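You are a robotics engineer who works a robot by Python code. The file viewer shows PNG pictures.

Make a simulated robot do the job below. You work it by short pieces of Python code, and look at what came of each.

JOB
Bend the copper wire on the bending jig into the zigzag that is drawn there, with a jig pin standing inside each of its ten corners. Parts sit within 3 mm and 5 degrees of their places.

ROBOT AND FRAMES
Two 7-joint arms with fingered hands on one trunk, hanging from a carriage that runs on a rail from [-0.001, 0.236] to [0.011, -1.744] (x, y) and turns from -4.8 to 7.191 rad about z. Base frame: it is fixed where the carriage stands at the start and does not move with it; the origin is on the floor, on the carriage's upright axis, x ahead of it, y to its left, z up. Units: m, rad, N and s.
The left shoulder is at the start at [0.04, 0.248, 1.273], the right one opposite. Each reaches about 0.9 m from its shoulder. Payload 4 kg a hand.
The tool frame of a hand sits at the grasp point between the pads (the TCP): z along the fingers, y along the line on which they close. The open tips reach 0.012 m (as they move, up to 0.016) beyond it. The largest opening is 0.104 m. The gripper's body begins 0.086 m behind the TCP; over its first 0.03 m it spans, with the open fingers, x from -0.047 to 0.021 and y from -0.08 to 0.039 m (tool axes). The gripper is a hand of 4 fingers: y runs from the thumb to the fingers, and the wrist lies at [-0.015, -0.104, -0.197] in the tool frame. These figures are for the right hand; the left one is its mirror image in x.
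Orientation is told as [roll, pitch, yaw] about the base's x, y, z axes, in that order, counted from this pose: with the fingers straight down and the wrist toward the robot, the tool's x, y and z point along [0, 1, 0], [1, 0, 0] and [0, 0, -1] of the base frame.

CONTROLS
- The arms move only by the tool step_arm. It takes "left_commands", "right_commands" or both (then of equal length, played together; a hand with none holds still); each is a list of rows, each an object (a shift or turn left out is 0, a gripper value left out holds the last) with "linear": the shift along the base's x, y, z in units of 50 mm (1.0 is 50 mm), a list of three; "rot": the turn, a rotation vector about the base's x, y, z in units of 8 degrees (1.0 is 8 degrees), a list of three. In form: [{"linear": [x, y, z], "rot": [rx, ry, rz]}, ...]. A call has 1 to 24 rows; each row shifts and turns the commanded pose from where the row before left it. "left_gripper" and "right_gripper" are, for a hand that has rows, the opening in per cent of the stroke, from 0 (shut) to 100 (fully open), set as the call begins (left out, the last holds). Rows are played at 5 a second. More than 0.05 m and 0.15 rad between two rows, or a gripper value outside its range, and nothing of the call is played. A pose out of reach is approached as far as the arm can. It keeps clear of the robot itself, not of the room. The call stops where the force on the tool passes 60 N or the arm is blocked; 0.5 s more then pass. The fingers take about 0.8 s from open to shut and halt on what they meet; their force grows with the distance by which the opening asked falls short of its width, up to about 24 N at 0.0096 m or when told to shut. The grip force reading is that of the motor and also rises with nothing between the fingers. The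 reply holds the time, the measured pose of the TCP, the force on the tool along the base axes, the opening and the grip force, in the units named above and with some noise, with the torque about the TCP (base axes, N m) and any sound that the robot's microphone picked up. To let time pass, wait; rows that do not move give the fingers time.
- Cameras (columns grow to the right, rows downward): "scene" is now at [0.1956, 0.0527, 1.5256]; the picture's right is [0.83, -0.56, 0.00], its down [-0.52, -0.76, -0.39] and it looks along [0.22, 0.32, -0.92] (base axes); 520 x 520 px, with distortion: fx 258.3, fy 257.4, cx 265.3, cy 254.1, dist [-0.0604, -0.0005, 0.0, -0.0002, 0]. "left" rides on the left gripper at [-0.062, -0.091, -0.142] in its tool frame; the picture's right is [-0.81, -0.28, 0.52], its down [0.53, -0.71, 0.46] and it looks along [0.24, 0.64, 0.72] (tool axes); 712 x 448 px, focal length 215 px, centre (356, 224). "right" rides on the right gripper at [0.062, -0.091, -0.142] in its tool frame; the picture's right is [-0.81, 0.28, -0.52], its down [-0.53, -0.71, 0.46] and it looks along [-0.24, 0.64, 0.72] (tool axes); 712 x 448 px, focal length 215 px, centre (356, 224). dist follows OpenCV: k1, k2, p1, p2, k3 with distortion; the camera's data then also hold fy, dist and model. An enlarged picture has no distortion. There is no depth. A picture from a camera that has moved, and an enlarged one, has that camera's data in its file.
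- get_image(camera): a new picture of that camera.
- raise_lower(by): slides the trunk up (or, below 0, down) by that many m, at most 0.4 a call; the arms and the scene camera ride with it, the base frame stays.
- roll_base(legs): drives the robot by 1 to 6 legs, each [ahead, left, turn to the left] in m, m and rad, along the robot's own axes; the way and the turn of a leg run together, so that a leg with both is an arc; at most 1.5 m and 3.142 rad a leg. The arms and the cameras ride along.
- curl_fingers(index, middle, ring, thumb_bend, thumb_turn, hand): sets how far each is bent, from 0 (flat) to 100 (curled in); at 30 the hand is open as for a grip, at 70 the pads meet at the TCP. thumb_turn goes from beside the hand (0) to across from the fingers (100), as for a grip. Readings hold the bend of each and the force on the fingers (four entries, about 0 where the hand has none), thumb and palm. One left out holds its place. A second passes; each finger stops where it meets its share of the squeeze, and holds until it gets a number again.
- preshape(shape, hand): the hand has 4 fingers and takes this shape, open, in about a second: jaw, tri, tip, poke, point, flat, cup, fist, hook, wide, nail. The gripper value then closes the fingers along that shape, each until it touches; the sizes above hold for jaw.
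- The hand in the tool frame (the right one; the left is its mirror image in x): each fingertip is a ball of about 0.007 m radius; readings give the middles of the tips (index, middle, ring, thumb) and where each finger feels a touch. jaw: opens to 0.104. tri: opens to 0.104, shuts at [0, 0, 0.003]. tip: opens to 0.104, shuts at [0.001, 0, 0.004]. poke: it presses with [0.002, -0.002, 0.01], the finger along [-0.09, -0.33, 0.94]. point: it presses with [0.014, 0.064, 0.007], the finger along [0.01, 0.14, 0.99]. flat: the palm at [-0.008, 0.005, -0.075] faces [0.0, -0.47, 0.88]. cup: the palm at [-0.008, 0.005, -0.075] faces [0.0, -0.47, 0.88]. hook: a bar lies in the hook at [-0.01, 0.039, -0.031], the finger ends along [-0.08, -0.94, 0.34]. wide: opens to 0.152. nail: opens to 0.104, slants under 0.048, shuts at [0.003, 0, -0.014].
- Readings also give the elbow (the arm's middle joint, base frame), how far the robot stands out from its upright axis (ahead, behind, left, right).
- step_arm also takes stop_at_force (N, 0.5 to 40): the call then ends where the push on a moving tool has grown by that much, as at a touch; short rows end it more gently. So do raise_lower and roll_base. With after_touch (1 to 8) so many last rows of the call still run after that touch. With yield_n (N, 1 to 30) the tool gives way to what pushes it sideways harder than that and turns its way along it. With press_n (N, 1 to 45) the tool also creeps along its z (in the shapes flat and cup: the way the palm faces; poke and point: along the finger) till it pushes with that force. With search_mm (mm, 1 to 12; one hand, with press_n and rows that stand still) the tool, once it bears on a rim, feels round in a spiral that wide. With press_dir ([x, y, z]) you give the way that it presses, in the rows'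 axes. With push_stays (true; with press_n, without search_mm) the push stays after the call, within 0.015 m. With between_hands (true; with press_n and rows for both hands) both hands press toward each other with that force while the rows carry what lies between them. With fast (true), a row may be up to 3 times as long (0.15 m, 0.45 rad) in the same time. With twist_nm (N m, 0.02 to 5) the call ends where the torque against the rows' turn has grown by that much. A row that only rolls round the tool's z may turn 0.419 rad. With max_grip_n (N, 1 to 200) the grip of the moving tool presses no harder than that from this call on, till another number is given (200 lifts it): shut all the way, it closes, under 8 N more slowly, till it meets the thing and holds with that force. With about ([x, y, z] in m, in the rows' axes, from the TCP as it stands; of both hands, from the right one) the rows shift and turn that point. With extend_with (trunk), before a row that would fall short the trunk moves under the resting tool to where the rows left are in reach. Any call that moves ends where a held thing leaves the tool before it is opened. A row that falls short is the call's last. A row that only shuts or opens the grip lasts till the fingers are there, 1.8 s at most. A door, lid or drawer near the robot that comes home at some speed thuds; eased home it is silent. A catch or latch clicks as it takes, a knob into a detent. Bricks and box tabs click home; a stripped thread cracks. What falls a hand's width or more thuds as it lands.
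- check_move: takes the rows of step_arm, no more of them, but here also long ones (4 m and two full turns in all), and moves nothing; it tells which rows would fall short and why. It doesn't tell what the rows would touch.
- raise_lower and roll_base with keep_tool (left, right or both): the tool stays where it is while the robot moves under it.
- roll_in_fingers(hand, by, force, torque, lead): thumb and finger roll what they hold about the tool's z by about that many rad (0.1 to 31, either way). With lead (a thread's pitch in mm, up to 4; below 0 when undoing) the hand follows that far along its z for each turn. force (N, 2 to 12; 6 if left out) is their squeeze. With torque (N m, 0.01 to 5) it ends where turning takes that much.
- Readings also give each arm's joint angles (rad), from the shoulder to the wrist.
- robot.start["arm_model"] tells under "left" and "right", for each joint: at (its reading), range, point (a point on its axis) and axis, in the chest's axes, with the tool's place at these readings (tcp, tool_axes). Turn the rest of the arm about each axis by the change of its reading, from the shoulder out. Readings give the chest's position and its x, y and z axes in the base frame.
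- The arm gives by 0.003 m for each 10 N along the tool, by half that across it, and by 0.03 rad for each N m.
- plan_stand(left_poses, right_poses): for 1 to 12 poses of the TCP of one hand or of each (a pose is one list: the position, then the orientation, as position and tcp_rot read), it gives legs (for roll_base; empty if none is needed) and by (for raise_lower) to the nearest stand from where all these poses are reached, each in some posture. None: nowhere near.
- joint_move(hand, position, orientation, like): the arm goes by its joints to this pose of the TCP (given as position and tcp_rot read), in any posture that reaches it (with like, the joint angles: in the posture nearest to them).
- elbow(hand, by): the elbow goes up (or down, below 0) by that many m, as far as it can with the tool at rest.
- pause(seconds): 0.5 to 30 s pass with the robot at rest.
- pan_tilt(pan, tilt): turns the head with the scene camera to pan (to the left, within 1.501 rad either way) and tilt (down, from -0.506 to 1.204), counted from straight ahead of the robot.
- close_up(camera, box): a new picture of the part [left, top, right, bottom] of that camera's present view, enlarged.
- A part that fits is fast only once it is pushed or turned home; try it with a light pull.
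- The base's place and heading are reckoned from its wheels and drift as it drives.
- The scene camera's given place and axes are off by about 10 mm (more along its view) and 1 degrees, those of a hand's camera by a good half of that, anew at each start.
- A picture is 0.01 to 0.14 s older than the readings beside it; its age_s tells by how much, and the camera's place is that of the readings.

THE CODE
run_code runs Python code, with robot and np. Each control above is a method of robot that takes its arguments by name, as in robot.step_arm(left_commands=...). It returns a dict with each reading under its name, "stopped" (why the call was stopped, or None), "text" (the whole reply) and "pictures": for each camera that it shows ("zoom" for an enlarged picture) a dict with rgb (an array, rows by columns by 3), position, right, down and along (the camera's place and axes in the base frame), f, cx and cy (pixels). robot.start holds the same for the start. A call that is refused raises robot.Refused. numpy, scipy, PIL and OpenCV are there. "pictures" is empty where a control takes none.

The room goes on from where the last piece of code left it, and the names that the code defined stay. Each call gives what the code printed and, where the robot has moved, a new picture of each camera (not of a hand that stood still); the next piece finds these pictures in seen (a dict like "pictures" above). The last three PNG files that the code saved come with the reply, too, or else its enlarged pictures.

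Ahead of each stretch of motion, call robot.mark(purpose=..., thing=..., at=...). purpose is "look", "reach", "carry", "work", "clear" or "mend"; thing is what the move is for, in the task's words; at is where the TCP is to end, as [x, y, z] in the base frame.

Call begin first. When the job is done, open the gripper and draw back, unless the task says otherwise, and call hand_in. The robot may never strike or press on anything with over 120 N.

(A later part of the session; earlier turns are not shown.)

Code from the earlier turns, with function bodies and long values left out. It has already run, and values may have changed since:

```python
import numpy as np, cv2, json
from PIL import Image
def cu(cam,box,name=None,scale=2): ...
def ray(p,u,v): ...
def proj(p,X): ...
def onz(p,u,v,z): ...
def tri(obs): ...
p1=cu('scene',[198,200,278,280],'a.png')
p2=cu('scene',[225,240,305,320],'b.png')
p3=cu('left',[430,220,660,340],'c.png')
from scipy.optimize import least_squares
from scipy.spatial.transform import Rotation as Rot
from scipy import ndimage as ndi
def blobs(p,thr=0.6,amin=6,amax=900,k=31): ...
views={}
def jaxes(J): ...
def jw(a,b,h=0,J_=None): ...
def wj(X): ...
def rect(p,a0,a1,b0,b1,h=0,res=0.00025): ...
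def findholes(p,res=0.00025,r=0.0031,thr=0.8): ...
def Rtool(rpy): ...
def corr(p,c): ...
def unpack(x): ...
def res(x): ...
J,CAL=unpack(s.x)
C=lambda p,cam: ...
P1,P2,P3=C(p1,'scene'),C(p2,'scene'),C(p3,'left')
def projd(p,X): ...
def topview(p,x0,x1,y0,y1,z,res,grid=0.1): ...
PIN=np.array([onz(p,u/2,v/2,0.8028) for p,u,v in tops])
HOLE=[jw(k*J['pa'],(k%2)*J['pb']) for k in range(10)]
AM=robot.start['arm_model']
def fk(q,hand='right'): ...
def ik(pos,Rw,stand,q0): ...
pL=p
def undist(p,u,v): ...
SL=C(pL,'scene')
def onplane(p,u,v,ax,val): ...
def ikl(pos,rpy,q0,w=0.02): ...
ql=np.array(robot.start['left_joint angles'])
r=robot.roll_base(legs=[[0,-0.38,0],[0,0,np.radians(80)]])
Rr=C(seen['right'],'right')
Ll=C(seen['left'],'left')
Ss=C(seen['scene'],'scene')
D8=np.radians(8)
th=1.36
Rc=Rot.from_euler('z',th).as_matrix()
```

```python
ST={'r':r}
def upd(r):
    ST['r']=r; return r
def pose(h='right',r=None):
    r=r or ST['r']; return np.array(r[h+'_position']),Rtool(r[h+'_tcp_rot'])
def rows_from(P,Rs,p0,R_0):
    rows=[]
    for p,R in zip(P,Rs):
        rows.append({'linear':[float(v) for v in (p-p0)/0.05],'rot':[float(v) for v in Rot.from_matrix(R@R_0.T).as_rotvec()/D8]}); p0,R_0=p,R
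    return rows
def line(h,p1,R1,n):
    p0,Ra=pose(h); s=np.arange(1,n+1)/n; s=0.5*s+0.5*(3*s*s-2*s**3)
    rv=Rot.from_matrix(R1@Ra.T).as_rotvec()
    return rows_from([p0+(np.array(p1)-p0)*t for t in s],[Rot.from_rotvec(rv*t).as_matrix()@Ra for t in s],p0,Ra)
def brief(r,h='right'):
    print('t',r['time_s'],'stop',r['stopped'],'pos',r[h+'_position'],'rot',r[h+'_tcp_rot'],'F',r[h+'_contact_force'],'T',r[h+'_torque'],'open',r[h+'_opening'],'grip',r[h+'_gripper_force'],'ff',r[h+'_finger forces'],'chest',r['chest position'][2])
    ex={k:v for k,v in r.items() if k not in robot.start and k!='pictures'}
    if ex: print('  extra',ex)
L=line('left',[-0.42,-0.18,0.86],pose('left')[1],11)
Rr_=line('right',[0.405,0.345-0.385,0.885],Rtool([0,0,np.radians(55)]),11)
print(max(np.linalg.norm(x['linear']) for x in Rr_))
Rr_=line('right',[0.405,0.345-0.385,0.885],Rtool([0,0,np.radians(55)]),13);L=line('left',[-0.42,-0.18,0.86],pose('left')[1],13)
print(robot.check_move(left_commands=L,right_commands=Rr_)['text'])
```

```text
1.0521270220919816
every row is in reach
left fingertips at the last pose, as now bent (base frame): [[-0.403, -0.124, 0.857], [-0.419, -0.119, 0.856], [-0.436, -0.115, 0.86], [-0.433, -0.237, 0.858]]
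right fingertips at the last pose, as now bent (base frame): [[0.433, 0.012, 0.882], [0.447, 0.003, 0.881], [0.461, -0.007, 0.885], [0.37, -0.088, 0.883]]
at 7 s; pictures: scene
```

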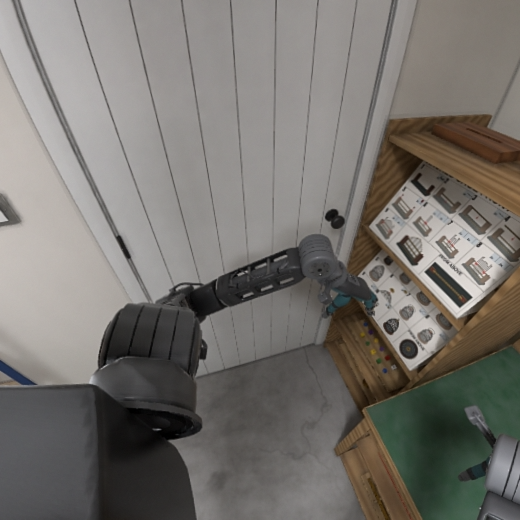

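```python
robot.mark(purpose='reach',thing='first jig pin',at=[0.405,0.345,0.885])
r=upd(robot.preshape(shape='tri',hand='right')); print(r['right_fingertips'],r['right_bend'],r['right_opening'])
r=upd(robot.step_arm(left_commands=L,right_commands=Rr_,right_gripper=36))
brief(r);brief(r,'left'); print(r['right_fingertips'],r['right_bend'],r['left_elbow'],r['right_elbow'],r['stands out'],r['right_joint angles'])
```

```text
[[0.009, 0.0581, 0.0028], [-0.0089, 0.059, 0.0037], [-0.0251, -0.0073, -0.0514], [0.0003, -0.0594, 0.0017]] [31.0, 30.0, 93.0, 30.0, 97.0] 0.1019
t 11.2 stop None pos [0.4038, -0.041, 0.8843] rot [0.006, 0.001, 0.962] F [-0.4, 0.0, -0.2] T [0.0, -0.03, -0.02] open 0.0372 grip 0.1 ff [0.1, 0.1, 0.0, 0.0, 0.0, 0.0] chest 1.2725
  extra {"left joints allow a turn about the tool's z of": [3.316, -0.175], "right joints allow a turn about the tool's z of": [0.873, -4.363]}
t 11.2 stop None pos [-0.4201, -0.1807, 0.8593] rot [-0.001, -0.002, 1.365] F [0.6, 0.3, 0.1] T [-0.01, 0.0, 0.02] open 0.1037 grip 0.0 ff [0.0, 0.0, 0.0, 0.1, 0.0, 0.1] chest 1.2725
  extra {"left joints allow a turn about the tool's z of": [3.316, -0.175], "right joints allow a turn about the tool's z of": [0.873, -4.363]}
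[[0.009, 0.026, 0.0037], [-0.0089, 0.0253, 0.0037], [-0.025, -0.0067, -0.0551], [-0.0001, -0.0275, 0.0029]] [55.0, 56.0, 95.0, 56.0, 100.0] [-0.2742, -0.5708, 1.1269] [0.5188, -0.4479, 1.0935] [0.466, 0.332, 0.525, 0.603] [-0.209, 1.019, -0.278, 2.309, 0.244, -1.342, 1.215]
at 11 s; pictures: scene, right, left
```

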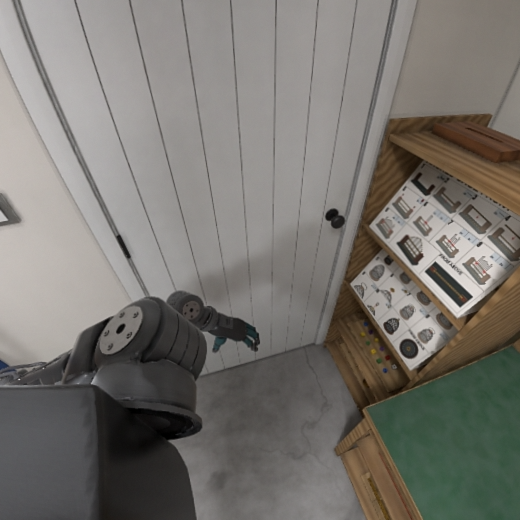

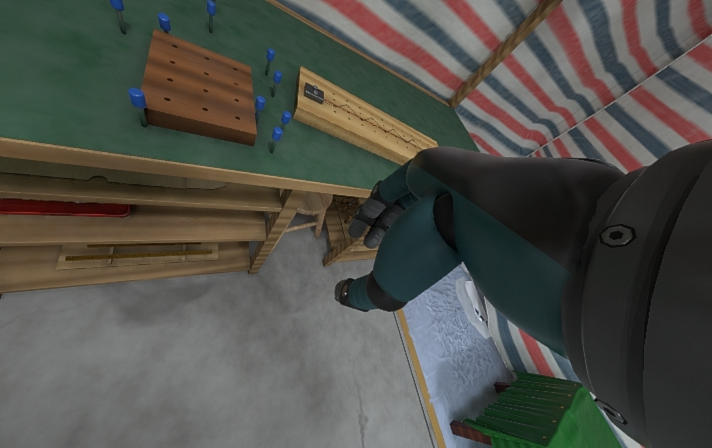

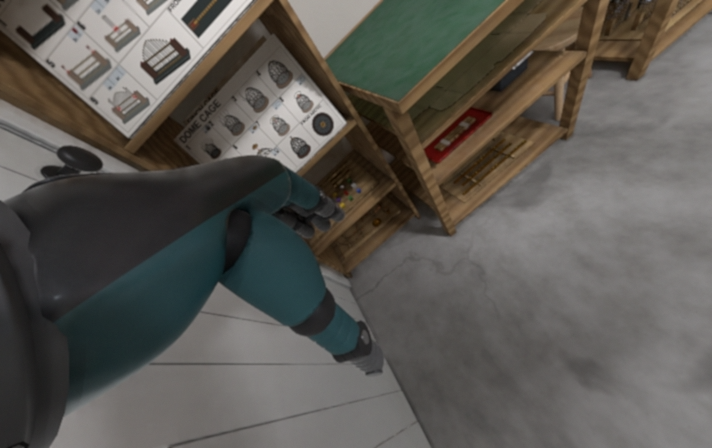

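```python
sideA=cu('right',[100,0,300,135],'a.png',2)
sideB=cu('right',[215,40,375,160],'b.png',2)
sideC=cu('right',[105,80,185,135]); sideD=cu('right',[100,0,230,60])
th=ST['r']['robot x, y, heading'][2]
r=upd(robot.roll_base(legs=[[0.385*np.sin(th),0.385*np.cos(th),0]]))
brief(r); print(r['robot x, y, heading'],r['left_position'])
robot.mark(purpose='look',thing='bending jig and jig pins',at=r['right_position'])
r=upd(robot.pan_tilt(pan=-0.95,tilt=1.0)); brief(r)
```

```text
t 13.9 stop None pos [0.3994, 0.3478, 0.8856] rot [0.002, 0.002, 0.958] F [0.0, 0.2, 0.1] T [0.02, -0.02, 0.02] open 0.0372 grip 0.1 ff [0.0, 0.1, 0.0, 0.1, 0.1, 0.0] chest 1.2715
[-0.0004, 0.0124, 1.368] [-0.4233, 0.2108, 0.8613]
t 16.5 stop None pos [0.3995, 0.348, 0.8856] rot [0.002, 0.002, 0.958] F [0.1, -0.1, -0.2] T [-0.02, 0.01, 0.04] open 0.0372 grip 0.0 ff [0.0, 0.1, 0.1, 0.0, 0.0, 0.1] chest 1.2715
at 17 s; pictures: scene, right, left, a.png, b.png
```

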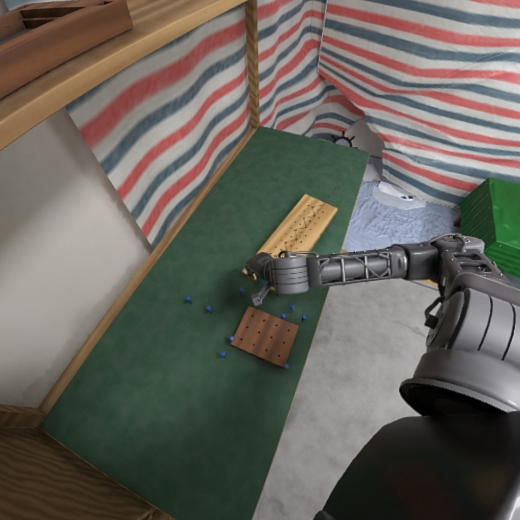

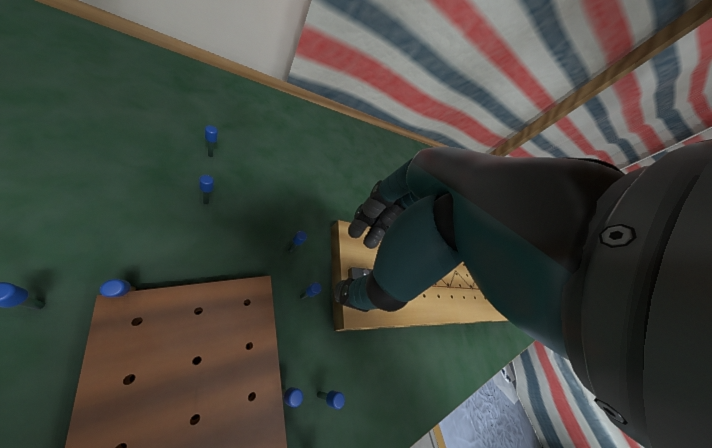

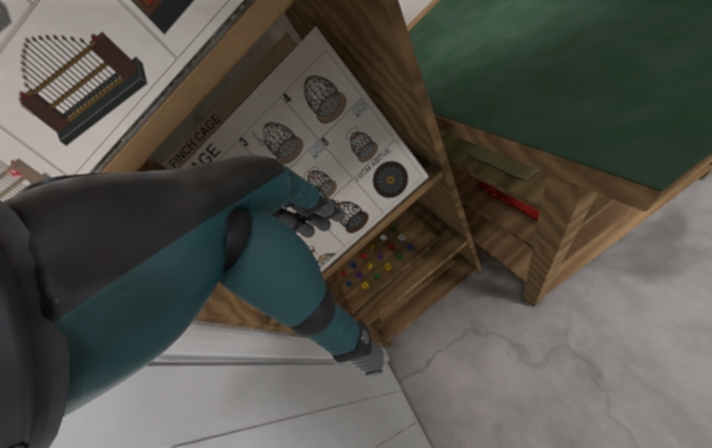

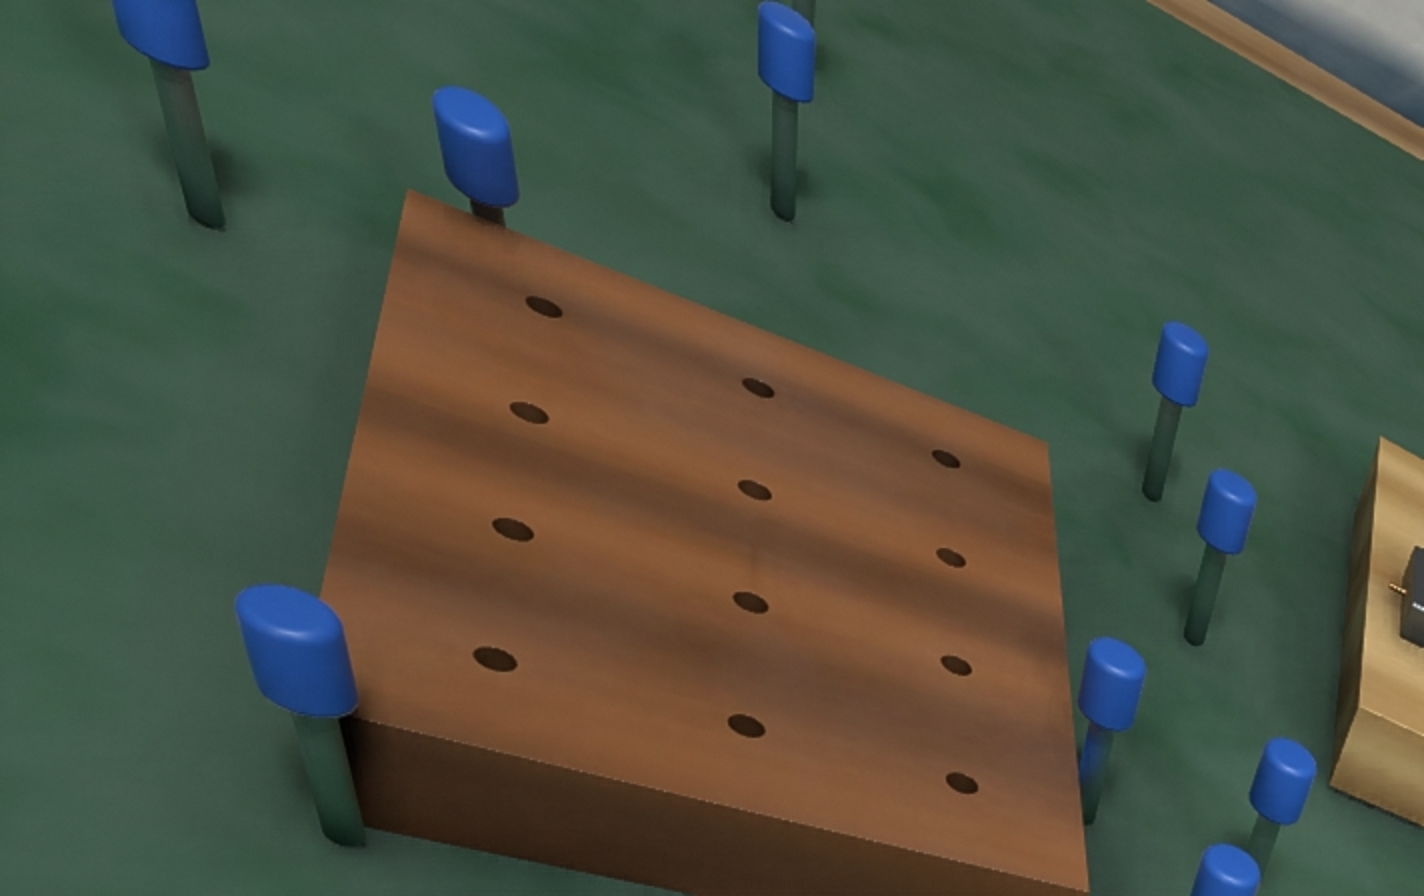

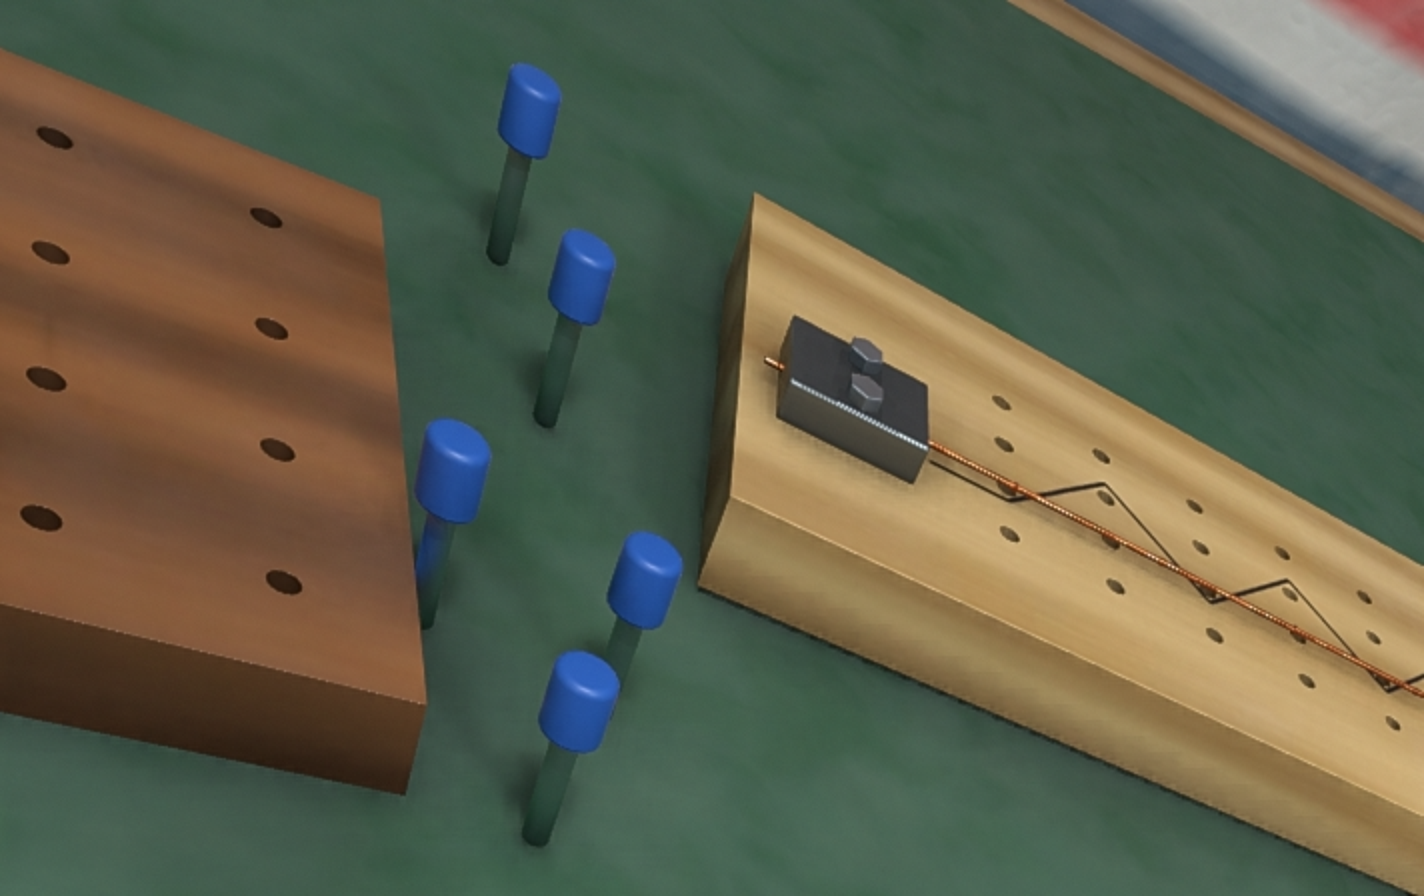

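```python
def gw(G,a,b,h=0):
    return jw(np.asarray(a,float),np.asarray(b,float),np.zeros(np.shape(a))+h,G)
def rectG(p,G,a0,a1,b0,b1,h=0,res=0.00025):
    A,B=np.meshgrid(np.arange(a0,a1,res),np.arange(b1,b0,-res))
    uv=projd(p,gw(G,A.ravel(),B.ravel(),h))
    return cv2.remap(p['rgb'],uv[:,0].reshape(A.shape).astype(np.float32),uv[:,1].reshape(A.shape).astype(np.float32),cv2.INTER_CUBIC)
def gridholes(p,G,na,nb0,nb1,thr=0.85,r=0.0031,res=0.00025,tol=0.0095):
    a0,a1,b0,b1=-0.02,(na-1)*G['pa']+0.02,nb0*G['pb']-0.02,nb1*G['pb']+0.02
    im=rectG(p,G,a0,a1,b0,b1,0,res)[:,:,0].astype(np.float32)
    n=int(0.0046/res); yy,xx=np.mgrid[-n:n+1,-n:n+1]
    T=np.clip((np.hypot(xx,yy)*res-r)/0.0005+0.5,0,1).astype(np.float32)
    med=np.percentile(im[im>0],75) if (im>0).any() else 1
    im2=np.maximum(im,0.5*med)
    M=cv2.matchTemplate(im2,T,cv2.TM_CCOEFF_NORMED); M[~np.isfinite(M)]=0
    pk=(M==ndi.maximum_filter(M,25))&(M>thr); out=[]
    for y,x in zip(*np.nonzero(pk)):
        if not(0<y<M.shape[0]-1 and 0<x<M.shape[1]-1): continue
        patch=im[y:y+2*n+1,x:x+2*n+1]
        if patch.min()<=0 or patch.max()-patch.min()<30: continue
        dx=0.5*(M[y,x-1]-M[y,x+1])/(M[y,x-1]-2*M[y,x]+M[y,x+1]); dy=0.5*(M[y-1,x]-M[y+1,x])/(M[y-1,x]-2*M[y,x]+M[y+1,x])
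        a=a0+(x+n+dx)*res; b=b1-(y+n+dy)*res; i,j=round(a/G['pa']),round(b/G['pb'])
        if not(0<=i<na and nb0<=j<=nb1) or np.hypot(a-i*G['pa'],b-j*G['pb'])>tol: continue
        uv=projd(p,gw(G,a,b))[0]; out.append((i,j,uv[0],uv[1],a-i*G['pa'],b-j*G['pb']))
    return np.array(out).reshape(-1,6)
bh=np.array([onz(P2,u/2,v/2,0.780) for u,v in [(316,746),(456,650),(593,556),(315,179)]]); print(bh)
BL=dict(o=bh[0],yaw=0.0,pa=(bh[2,0]-bh[0,0])/2,pb=(bh[3,1]-bh[2,1])/3); print(BL)
now={'r1':cu('right',[90,270,290,448]),'r2':cu('right',[400,245,520,320]),'s1':cu('scene',[260,185,345,270]),'s2':cu('scene',[215,290,305,380]),'r3':cu('right',[260,220,400,320])}
def strip(p): return {a:b for a,b in p.items() if a not in('rgb','B','H')}
VIEWS=[]  # (epoch,cam,shot,picture)
for k,p in views.items(): VIEWS.append((0,{'s':'scene','r':'right','l':'left'}[k[0]],'0'+k[0],p))
VIEWS+=[(0,'scene','0s',p1),(0,'scene','0s',p2),(0,'left','0l',p3),(1,'right','1r',sideA),(1,'right','1r',sideB)]
for k,p in now.items(): VIEWS.append((2,{'s':'scene','r':'right'}[k[0]],'2'+k[0],p))
for e,cam,sh,p in VIEWS:
    if e==0: continue
    for nm,G,dim in(('jig',J,(10,-1,2)),('blk',BL,(3,0,3))):
        H=gridholes(C(p,cam),G,*dim,tol=0.02,thr=0.75)
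        if len(H): print(e,cam,nm,len(H),np.round(H[:,4:].mean(0)*1000,1),np.round(H[:,4:].std(0)*1000,1))
Image.fromarray(np.vstack([rectG(C(now['s1'],'scene'),J,-0.08,0.42,-0.07,0.09,0,0.0004),rectG(C(now['r2'],'right'),J,-0.08,0.42,-0.07,0.09,0,0.0004),rectG(C(sideB,'right'),J,-0.08,0.42,-0.07,0.09,0,0.0004)])).save('a.png')
Image.fromarray(now['r3']['rgb']).save('b.png');Image.fromarray(now['r1']['rgb']).save('c.png')
```

```text
[[0.25772567 0.23153787 0.78      ]
 [0.29698791 0.23190906 0.78      ]
 [0.33629106 0.23229196 0.78      ]
 [0.33531344 0.35013269 0.78      ]]
{'o': array([0.25772567, 0.23153787, 0.78      ]), 'yaw': 0.0, 'pa': np.float64(0.03928269692799796), 'pb': np.float64(0.03928024386726515)}
1 right blk 12 [-6.1 -8.5] [0.4 0.4]
1 right jig 16 [ -5.2 -10.1] [0.2 0.3]
1 right blk 8 [-6.2 -8.3] [0.4 0.3]
2 right blk 3 [-5.5 -1.1] [0.2 0.3]
2 right jig 7 [-4.6 -2. ] [0.1 0.1]
2 scene jig 24 [2.5 1.6] [0.1 0.1]
2 scene blk 12 [1.7 1.5] [0.4 0.3]
at 17 s; pictures: a.png, b.png, c.png
```

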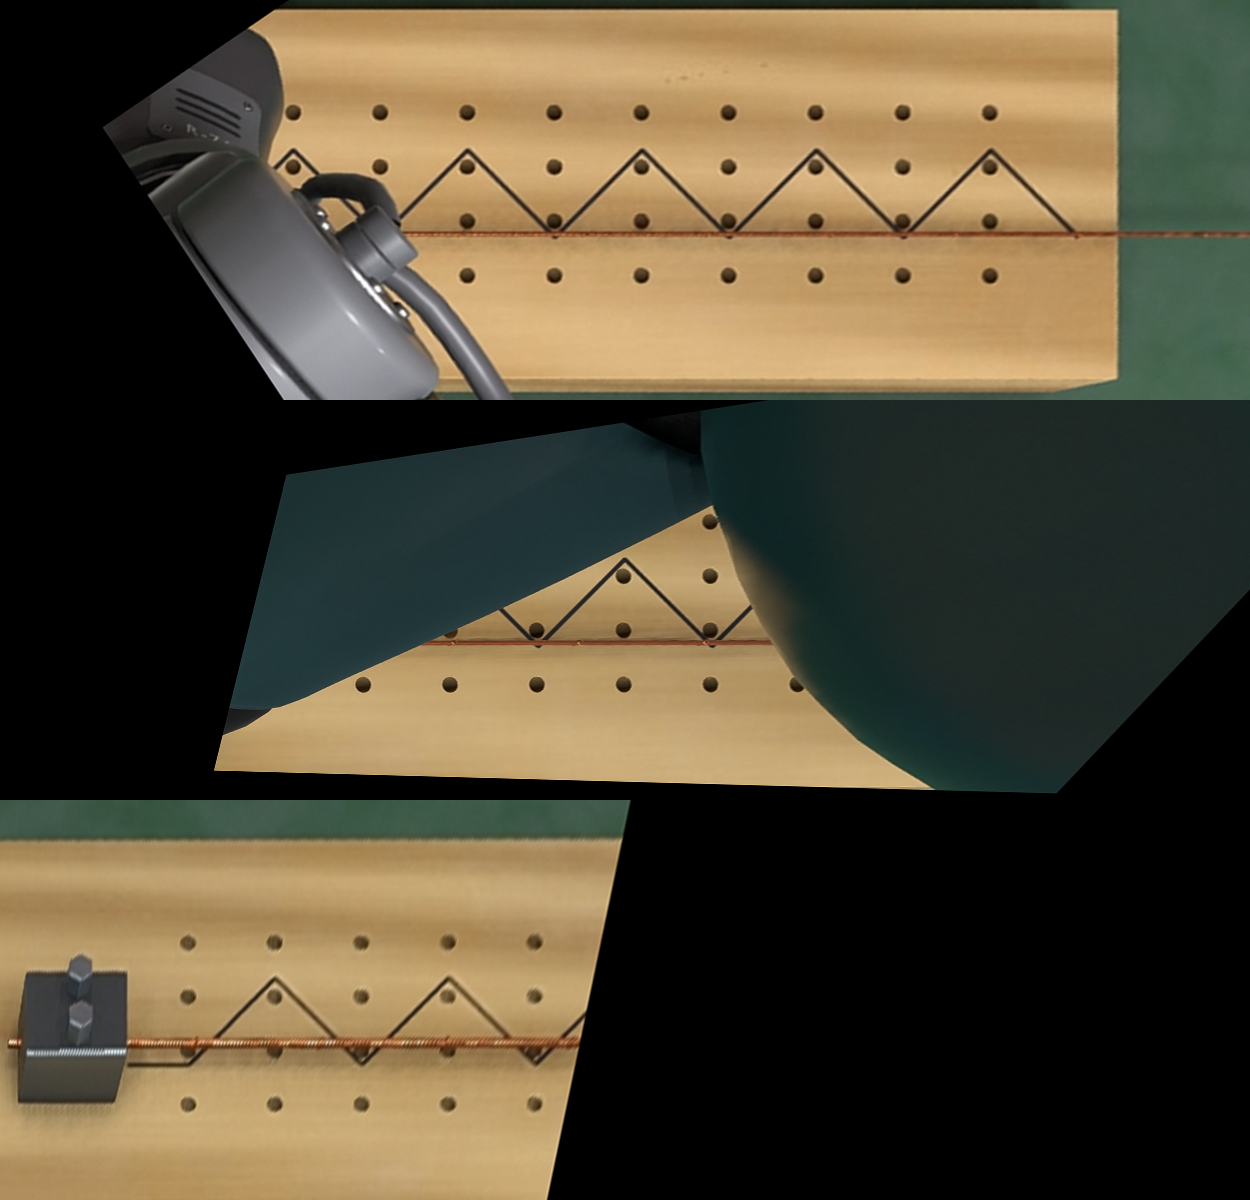

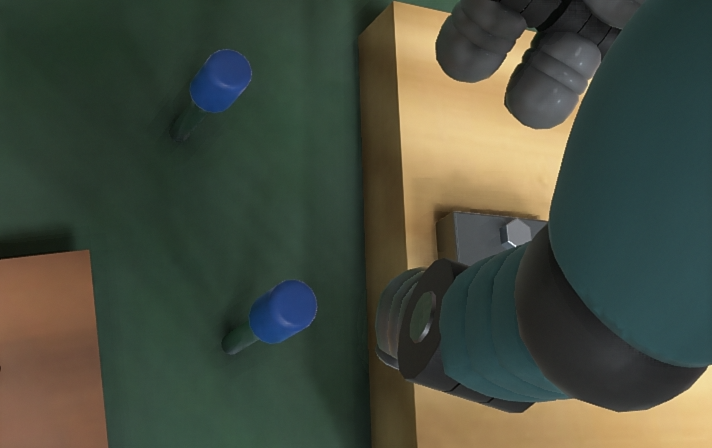

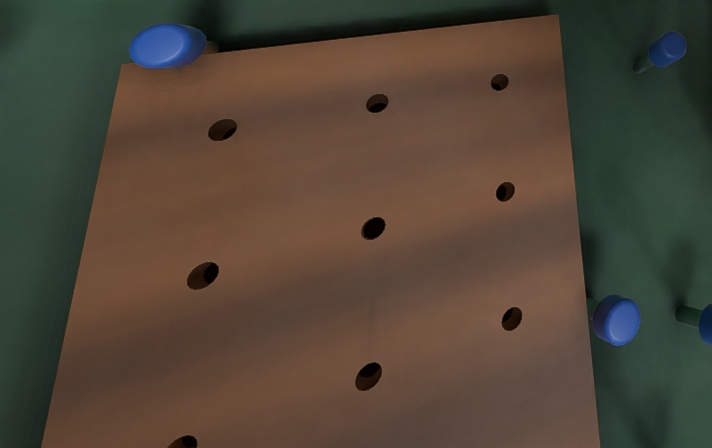

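```python
GOBS=[]
def addobs(e,cam,sh,p,thr=0.8,tol=0.0095,which=('jig','blk'),pc=None):
    n=0
    for nm,G,dim in(('jig',J,(10,-1,2)),('blk',BL,(3,0,3))):
        if nm not in which: continue
        H=gridholes(pc or C(p,cam),G,*dim,tol=tol,thr=thr,r=0.0031)
        if len(H): GOBS.append(dict(e=e,cam=cam,sh=sh,p=strip(p),G=nm,ij=H[:,:2],uv=H[:,2:4])); n+=len(H)
    return n
for e,cam,sh,p in VIEWS:
    pc=C(p,cam)
    if e==1: pc=dict(pc); pc['position']=pc['position']+[0.0055,0.0095,0]
    print(sh,addobs(e,cam,sh,p,thr=0.8,pc=pc),end='; ')
EP={0:np.zeros(3),1:np.zeros(3)}; SH={}
def epo(p,t):
    Rz=Rot.from_euler('z',t[2]).as_matrix(); q=dict(p)
    q['position']=Rz@p['position']+[t[0],t[1],0]
    for k in('right','down','along'): q[k]=Rz@p[k]
    return q
def camof(o,cal,ep,sh):
    q=corr(o['p'],cal[o['cam']]+sh.get(o['sh'],0))
    return epo(q,ep[o['e']]) if o['e'] in ep else q
EXTRA=[]
def BA(verbose=True):
    global J,BL,CAL,EP,SH
    shots=sorted({o['sh'] for o in GOBS})
    def unp(x):
        g=lambda v:dict(o=v[0:3],yaw=v[3],pa=v[4],pb=v[5])
        return g(x[0:6]),g(x[6:12]),{'scene':x[12:18],'left':x[18:24],'right':x[24:30]},{0:x[30:33],1:x[33:36]},{s:x[36+6*i:42+6*i] for i,s in enumerate(shots)}
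    pk=lambda G:np.r_[G['o'],G['yaw'],G['pa'],G['pb']]
    x0=np.r_[pk(J),pk(BL),CAL['scene'],CAL['left'],CAL['right'],EP[0],EP[1],np.concatenate([SH.get(s,np.zeros(6)) for s in shots])]
    def f(x):
        J_,B_,cal,ep,sh=unp(x); r=[]
        for o in GOBS:
            G=J_ if o['G']=='jig' else B_; c=camof(o,cal,ep,sh)
            X=gw(G,o['ij'][:,0]*G['pa'],o['ij'][:,1]*G['pb'])
            sig=np.maximum(0.3,0.00008*c['f']/((X-c['position'])@c['along']))[:,None]
            r.append(((projd(c,X)-o['uv'])/sig).ravel())
        pr=[cal['scene']/np.array([.007,.007,.012,.012,.012,.012])]+[cal[h]/np.array([.004,.004,.006,.007,.007,.007]) for h in('left','right')]
        pr+=[ep[0]/[.02,.02,.03],ep[1]/[.02,.02,.03]]+[sh[s]/(np.array([.0003]*3+[.001]*3) if 's' not in s[-1] else np.array([.0007]*3+[.0015]*3)) for s in shots]
        for fn in EXTRA: pr.append(fn(J_,B_,cal))
        return np.concatenate(r+pr)
    s=least_squares(f,x0,x_scale=0.003,loss='soft_l1',f_scale=2.0)
    J,BL,CAL,EP,SH=unp(s.x); sd=np.sqrt(np.diag(np.linalg.inv(s.jac.T@s.jac)))
    if verbose:
        print('\nJ',np.round(pk(J),5),'sd mm',np.round(sd[:6]*1000,2)); print('BL',np.round(pk(BL),5))
        for i,k in enumerate(CAL): print(k,np.round(CAL[k]*1000,2),'sd',np.round(sd[12+6*i:18+6*i]*1000,2))
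        print({k:np.round(v*1000,1) for k,v in EP.items()},'rms',np.sqrt(np.mean(s.fun**2)))
        print({k:np.round(v*1000,1).tolist() for k,v in list(SH.items())[-6:]})
BA()
def drawtips(p,r,cal=None,sc=2):
    c=corr(p,CAL['right'] if cal is None else cal); pos,R=pose('right',r)
    im=np.array(Image.fromarray(p['rgb']).resize((712*sc,448*sc),Image.BICUBIC))
    for t in r['right_fingertips']:
        X=pos+R@np.array(t); d=X-c['position']; d/=np.linalg.norm(d); e1=np.cross(d,[0,0,1]);e1/=np.linalg.norm(e1);e2=np.cross(d,e1)
        for a in np.linspace(0,6.283,40):
            u,v=projd(c,X+0.007*(np.cos(a)*e1+np.sin(a)*e2))[0]; cv2.circle(im,(int((u+.5)*sc),int((v+.5)*sc)),1,(255,0,0),-1)
    return im
ft=cu('right',[300,185,460,325]); Image.fromarray(drawtips(ft,ST['r'])).save('a.png')
```

```text
0s 20; 0s 15; 0r 9; 0r 16; 0l 15; 0l 21; 0s 7; 0s 12; 0l 6; 1r 12; 1r 22; 2r 3; 2r 7; 2s 21; 2s 12; 2r 0; 
J [ 0.5245   0.34795  0.7815  -0.18199  0.03504  0.02188] sd mm [1.8  1.72 3.95 4.64 0.15 0.1 ]
BL [0.25648 0.22849 0.77766 0.01002 0.03964 0.03966]
scene [  0.6   -7.19 -13.49   0.91   2.14   9.8 ] sd [1.33 1.96 3.62 1.46 2.5  4.21]
left [ 2.48 -1.37  4.99  6.34 -6.63 -9.76] sd [2.45 1.95 2.93 2.56 2.46 3.48]
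right [ 3.57  2.4  -0.36  1.23  2.17 -1.83] sd [1.72 1.9  2.99 2.46 2.2  3.37]
{0: array([-0.6, -0.1,  0.6]), 1: array([1.6, 2.5, 0.6])} rms 0.34518663602082317
{'0l': [0.0, -0.0, 0.0, 0.1, -0.1, -0.2], '0r': [0.0, 0.0, -0.0, -0.3, 0.0, -0.3], '0s': [-0.0, -0.2, -0.0, 0.4, -0.1, 0.2], '1r': [0.1, -0.1, -0.2, 0.2, -0.4, 0.4], '2r': [-0.1, 0.1, 0.2, 0.1, 0.5, -0.2], '2s': [0.0, 0.1, -0.0, -0.4, 0.1, -0.1]}
at 17 s; pictures: a.png
```

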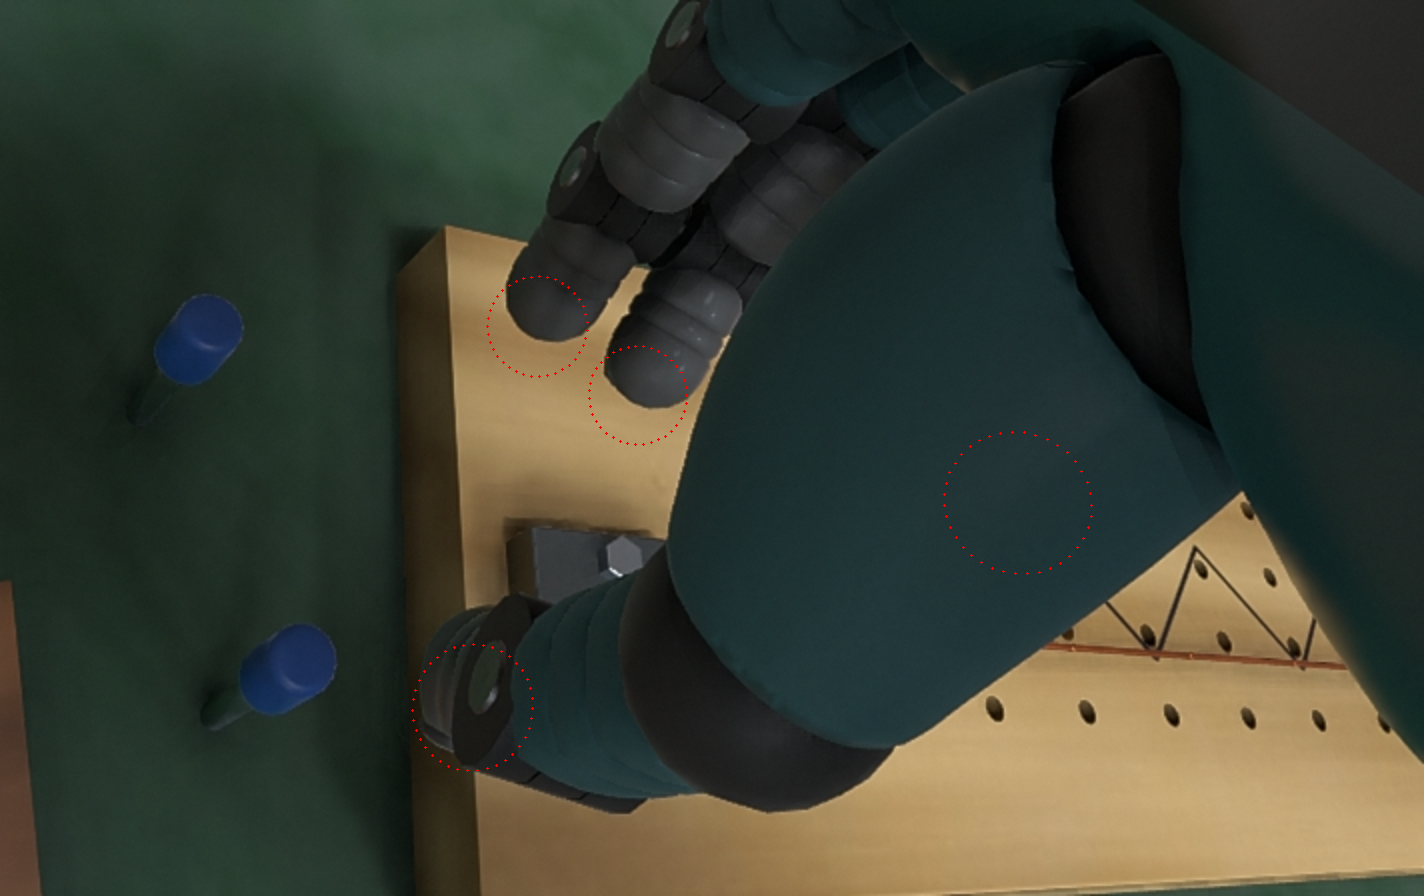

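```python
def bluepts(p,uv,rad):
    im=p['rgb'].astype(np.float32); b=(im[:,:,2]-0.5*(im[:,:,0]+im[:,:,1]))/(im.sum(2)/3+25)
    H,W=b.shape; x0,x1,y0,y1=int(max(uv[0]-rad*2.2,0)),int(min(uv[0]+rad*2.2,W)),int(max(uv[1]-rad*2.2,0)),int(min(uv[1]+rad*2.2,H))
    if x1-x0<4 or y1-y0<4: return None
    s=4; bb=cv2.resize(b[y0:y1,x0:x1],None,fx=s,fy=s,interpolation=cv2.INTER_LINEAR)
    m=(bb>0.33).astype(np.uint8); m=cv2.morphologyEx(m,cv2.MORPH_OPEN,np.ones((5,5),np.uint8))
    n,l,st,ce=cv2.connectedComponentsWithStats(m)
    if n<2: return None
    c=(np.array(uv)-[x0,y0])*s; ok=[i for i in range(1,n) if st[i,4]>0.15*(rad*s)**2]
    if not ok: return None
    i=min(ok,key=lambda i:np.linalg.norm(ce[i]-c))
    if np.linalg.norm(ce[i]-c)>rad*s*1.2: return None
    if st[i,0]==0 or st[i,1]==0 or st[i,0]+st[i,2]>=m.shape[1] or st[i,1]+st[i,3]>=m.shape[0]: return None
    cs,_=cv2.findContours((l==i).astype(np.uint8),cv2.RETR_EXTERNAL,cv2.CHAIN_APPROX_NONE)
    return (cs[0][:,0,:]+0.5)/s-0.5+[x0,y0]
ANG=np.linspace(0,2*np.pi,24,endpoint=False); DIRS=np.c_[np.cos(ANG),np.sin(ANG)]
PH=np.linspace(0,2*np.pi,72,endpoint=False)
def headpts(c,tilt,rh,hh):
    R=Rot.from_rotvec([-tilt[1],tilt[0],0]).as_matrix()
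    prof=[(rh-0.0012,hh/2),(rh-0.00035,hh/2-0.00035),(rh,hh/2-0.0012),(rh,-hh/2+0.0008),(rh-0.0008,-hh/2)]
    return np.concatenate([np.c_[r*np.cos(PH),r*np.sin(PH),np.full(72,z)] for r,z in prof])@R.T+c
def camv(e,cam,sh,p):
    return camof(dict(p=p,cam=cam,sh=sh,e=e),CAL,EP,SH)
def sil(c,p,X):
    uv=projd(c,X)[0]; z=(X-c['position'])@c['along']
    if z<0.05: return None
    dist=np.linalg.norm(X-c['position'])
    pts=bluepts(p,uv,0.0085*c['f']/z*dist/z)
    return None if pts is None else (pts@DIRS.T).max(0)
def fithead(obs,X0,shape=None,free_tilt=True,tprior=0.3):
    def f(x):
        sh=shape or (x[5],x[6]); P=headpts(x[:3],x[3:5],*sh); r=[]
        for k,(c,h) in enumerate(obs):
            z=(x[:3]-c['position'])@c['along']; sc=z/c['f']
            r.append(((projd(c,P)@DIRS.T).max(0)-h-DIRS@x[7+2*k:9+2*k]/sc)*sc/0.00012)
            r.append(x[7+2*k:9+2*k]/0.0004)
        r.append(x[3:5]/(tprior if free_tilt else 1e-4)); r.append((x[5:7]-[0.006,0.013])/0.005)
        return np.concatenate(r)
    s=least_squares(f,np.r_[X0,0,0,0.006,0.013,np.zeros(2*len(obs))],x_scale=np.r_[[.001]*3,.05,.05,.001,.001,[.001]*(2*len(obs))],loss='soft_l1')
    return s.x,np.sqrt(np.mean(s.fun**2))
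VIEWS+=[(1,'right','1r',sideC),(1,'right','1r',sideD),(2,'right','2r',cu('right',[150,115,270,215])),(2,'right','2r',cu('right',[0,255,140,335])),(2,'right','2r',cu('right',[265,365,365,435])),(2,'scene','2s',cu('scene',[175,270,255,350])),(2,'scene','2s',cu('scene',[250,295,330,375]))]
HEAD=[];TILT=[];PO=[]
for i in range(10):
    X=PIN[i]+[0,-0.002,-0.0085]; obs=[];nm=[]
    for e,cam,sh,p in VIEWS:
        c=camv(e,cam,sh,p); h=sil(c,p,X)
        if h is not None: obs.append((c,h)); nm.append(sh)
    x,rms=fithead(obs,X); HEAD.append(x[:3]);TILT.append(x[3:5]);PO.append(obs)
    print(i,np.round(x[:3],4),'tilt',np.round(np.degrees(x[3:5]),1),'shape',np.round(x[5:7]*1000,2),round(rms,2),nm,np.round(np.abs(x[7:]).max()*1000,2))
```

```text
0 [0.3005 0.5553 0.7916] tilt [0.1 0.9] shape [ 6.24 16.38] 0.49 ['0s', '2r', '2s'] 0.21
1 [0.2975 0.4793 0.7913] tilt [0.  0.5] shape [ 6.31 16.28] 0.47 ['0s', '2r', '2s'] 0.22
2 [0.3937 0.4124 0.7924] tilt [0.1 0.4] shape [ 6.17 16.39] 0.94 ['0s', '0l', '1r', '1r', '2r', '2s'] 0.24
3 [0.401  0.3484 0.7921] tilt [-0.4  0.6] shape [ 6.21 16.4 ] 0.9 ['0s', '0l', '1r', '1r', '2r', '2r'] 0.38
4 [0.2433 0.3722 0.7921] tilt [ -1.1 -11.8] shape [ 6.18 16.18] 1.12 ['0s', '1r', '2r', '2s', '1r', '2r', '2s'] 0.42
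5 [0.1943 0.3746 0.7929] tilt [-0.2  1.3] shape [ 6.22 16.32] 0.81 ['0s', '2s'] 0.02
6 [0.3663 0.2591 0.7926] tilt [-1.6  1.8] shape [ 6.19 16.45] 2.54 ['0s', '0s', '0l', '1r', '1r', '2r', '2s', '2r', '2s'] 0.2
7 [0.4047 0.2433 0.7925] tilt [0.3 0.9] shape [ 6.17 16.6 ] 1.11 ['0s', '0l', '1r', '1r', '2s', '2r', '2s'] 0.14
8 [0.3866 0.1996 0.7924] tilt [-0.3  1.1] shape [ 6.19 16.64] 1.08 ['0s', '0l', '1r', '2s'] 0.14
9 [0.235  0.1993 0.7923] tilt [-0.5  1. ] shape [ 6.15 16.33] 1.14 ['0s', '1r', '2s', '1r', '2s'] 0.15
at 17 s; pictures: 056_zoom.png, 057_zoom.png, 058_zoom.png
```

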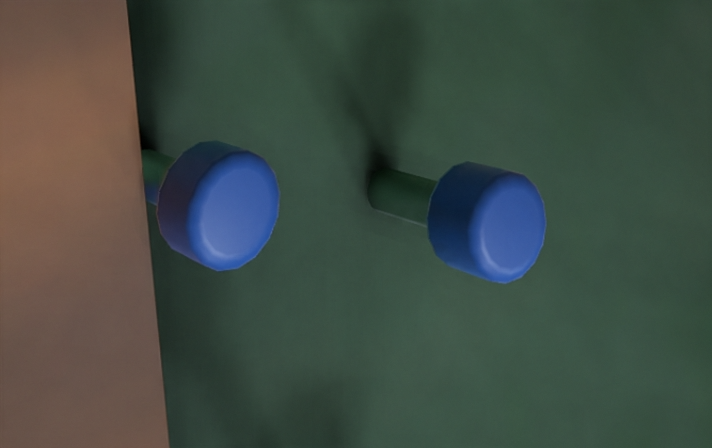

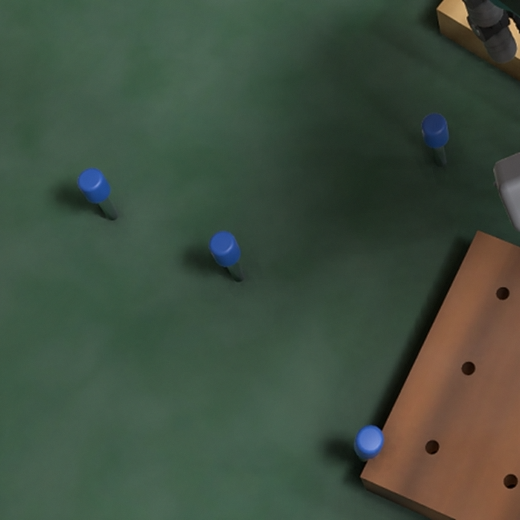

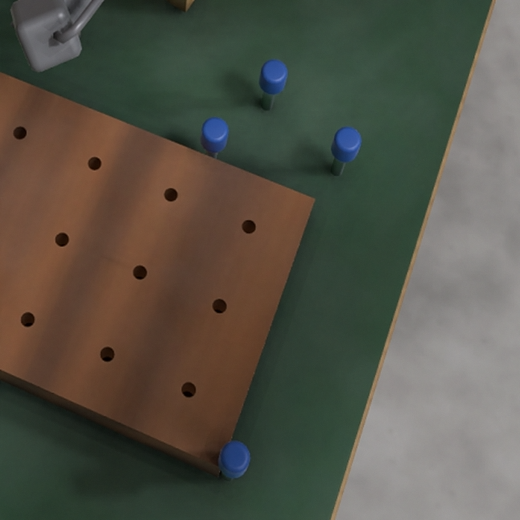

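```python
from scipy.interpolate import PchipInterpolator
def Ry(deg): return Rtool([0,0,np.radians(deg)])
def path(wps,h='right'):
    # wps: list of (position, rotation, rows to get there); smooth, starts and ends slowly
    p0,Ra=pose(h); T=np.cumsum([0]+[w[2] for w in wps])
    Rref=wps[len(wps)//2][1]
    V=np.array([np.r_[p,Rot.from_matrix(R@Rref.T).as_rotvec()] for p,R in [(p0,Ra)]+[(w[0],w[1]) for w in wps]])
    Tt=np.r_[-1,T,T[-1]+1]; Vv=np.vstack([V[0],V,V[-1]]); t=np.arange(1,T[-1]+1)
    Q=0.6*PchipInterpolator(Tt,Vv)(t)+0.4*np.array([np.interp(t,T,V[:,i]) for i in range(6)]).T
    rows=rows_from(Q[:,:3],[Rot.from_rotvec(q).as_matrix()@Rref for q in Q[:,3:]],p0,Ra)
    assert len(rows)<=24 and max(np.linalg.norm(x['linear']) for x in rows)<=1.0 and max(np.linalg.norm(x['rot']) for x in rows)<=1.07,(len(rows),max(np.linalg.norm(x['linear']) for x in rows),max(np.linalg.norm(x['rot']) for x in rows))
    return rows
def go(wps,**kw):
    r=upd(robot.step_arm(right_commands=path(wps),**kw)); brief(r); return r
GRIP=np.array([0,0.001,0.0045])   # head centre in the tool frame
Rg=Ry(28); tg=HEAD[3]-Rg@GRIP
robot.mark(purpose='reach',thing='first jig pin',at=[float(v) for v in tg])
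r=go([(tg+[0,0,0.035],Rg,5),(tg+[0,0,0.002],Rg,3)])
print(tg,r['right_fingertips'])
ft=cu('right',[290,185,440,325]); Image.fromarray(drawtips(ft,r)).save('a.png')
```

```text
t 18.5 stop None pos [0.4, 0.3485, 0.7977] rot [0.003, -0.003, 0.489] F [-0.3, -0.4, -0.5] T [-0.01, 0.02, -0.02] open 0.0372 grip 0.0 ff [0.1, 0.0, 0.1, 0.0, 0.1, 0.0] chest 1.2718
  extra {"right joints allow a turn about the tool's z of": [1.222, -1.396]}
[0.40010438 0.34797182 0.79655757] [[0.009, 0.026, 0.0037], [-0.0089, 0.0253, 0.0037], [-0.025, -0.0067, -0.0551], [-0.0001, -0.0275, 0.0029]]
at 19 s; pictures: scene, right, a.png
```

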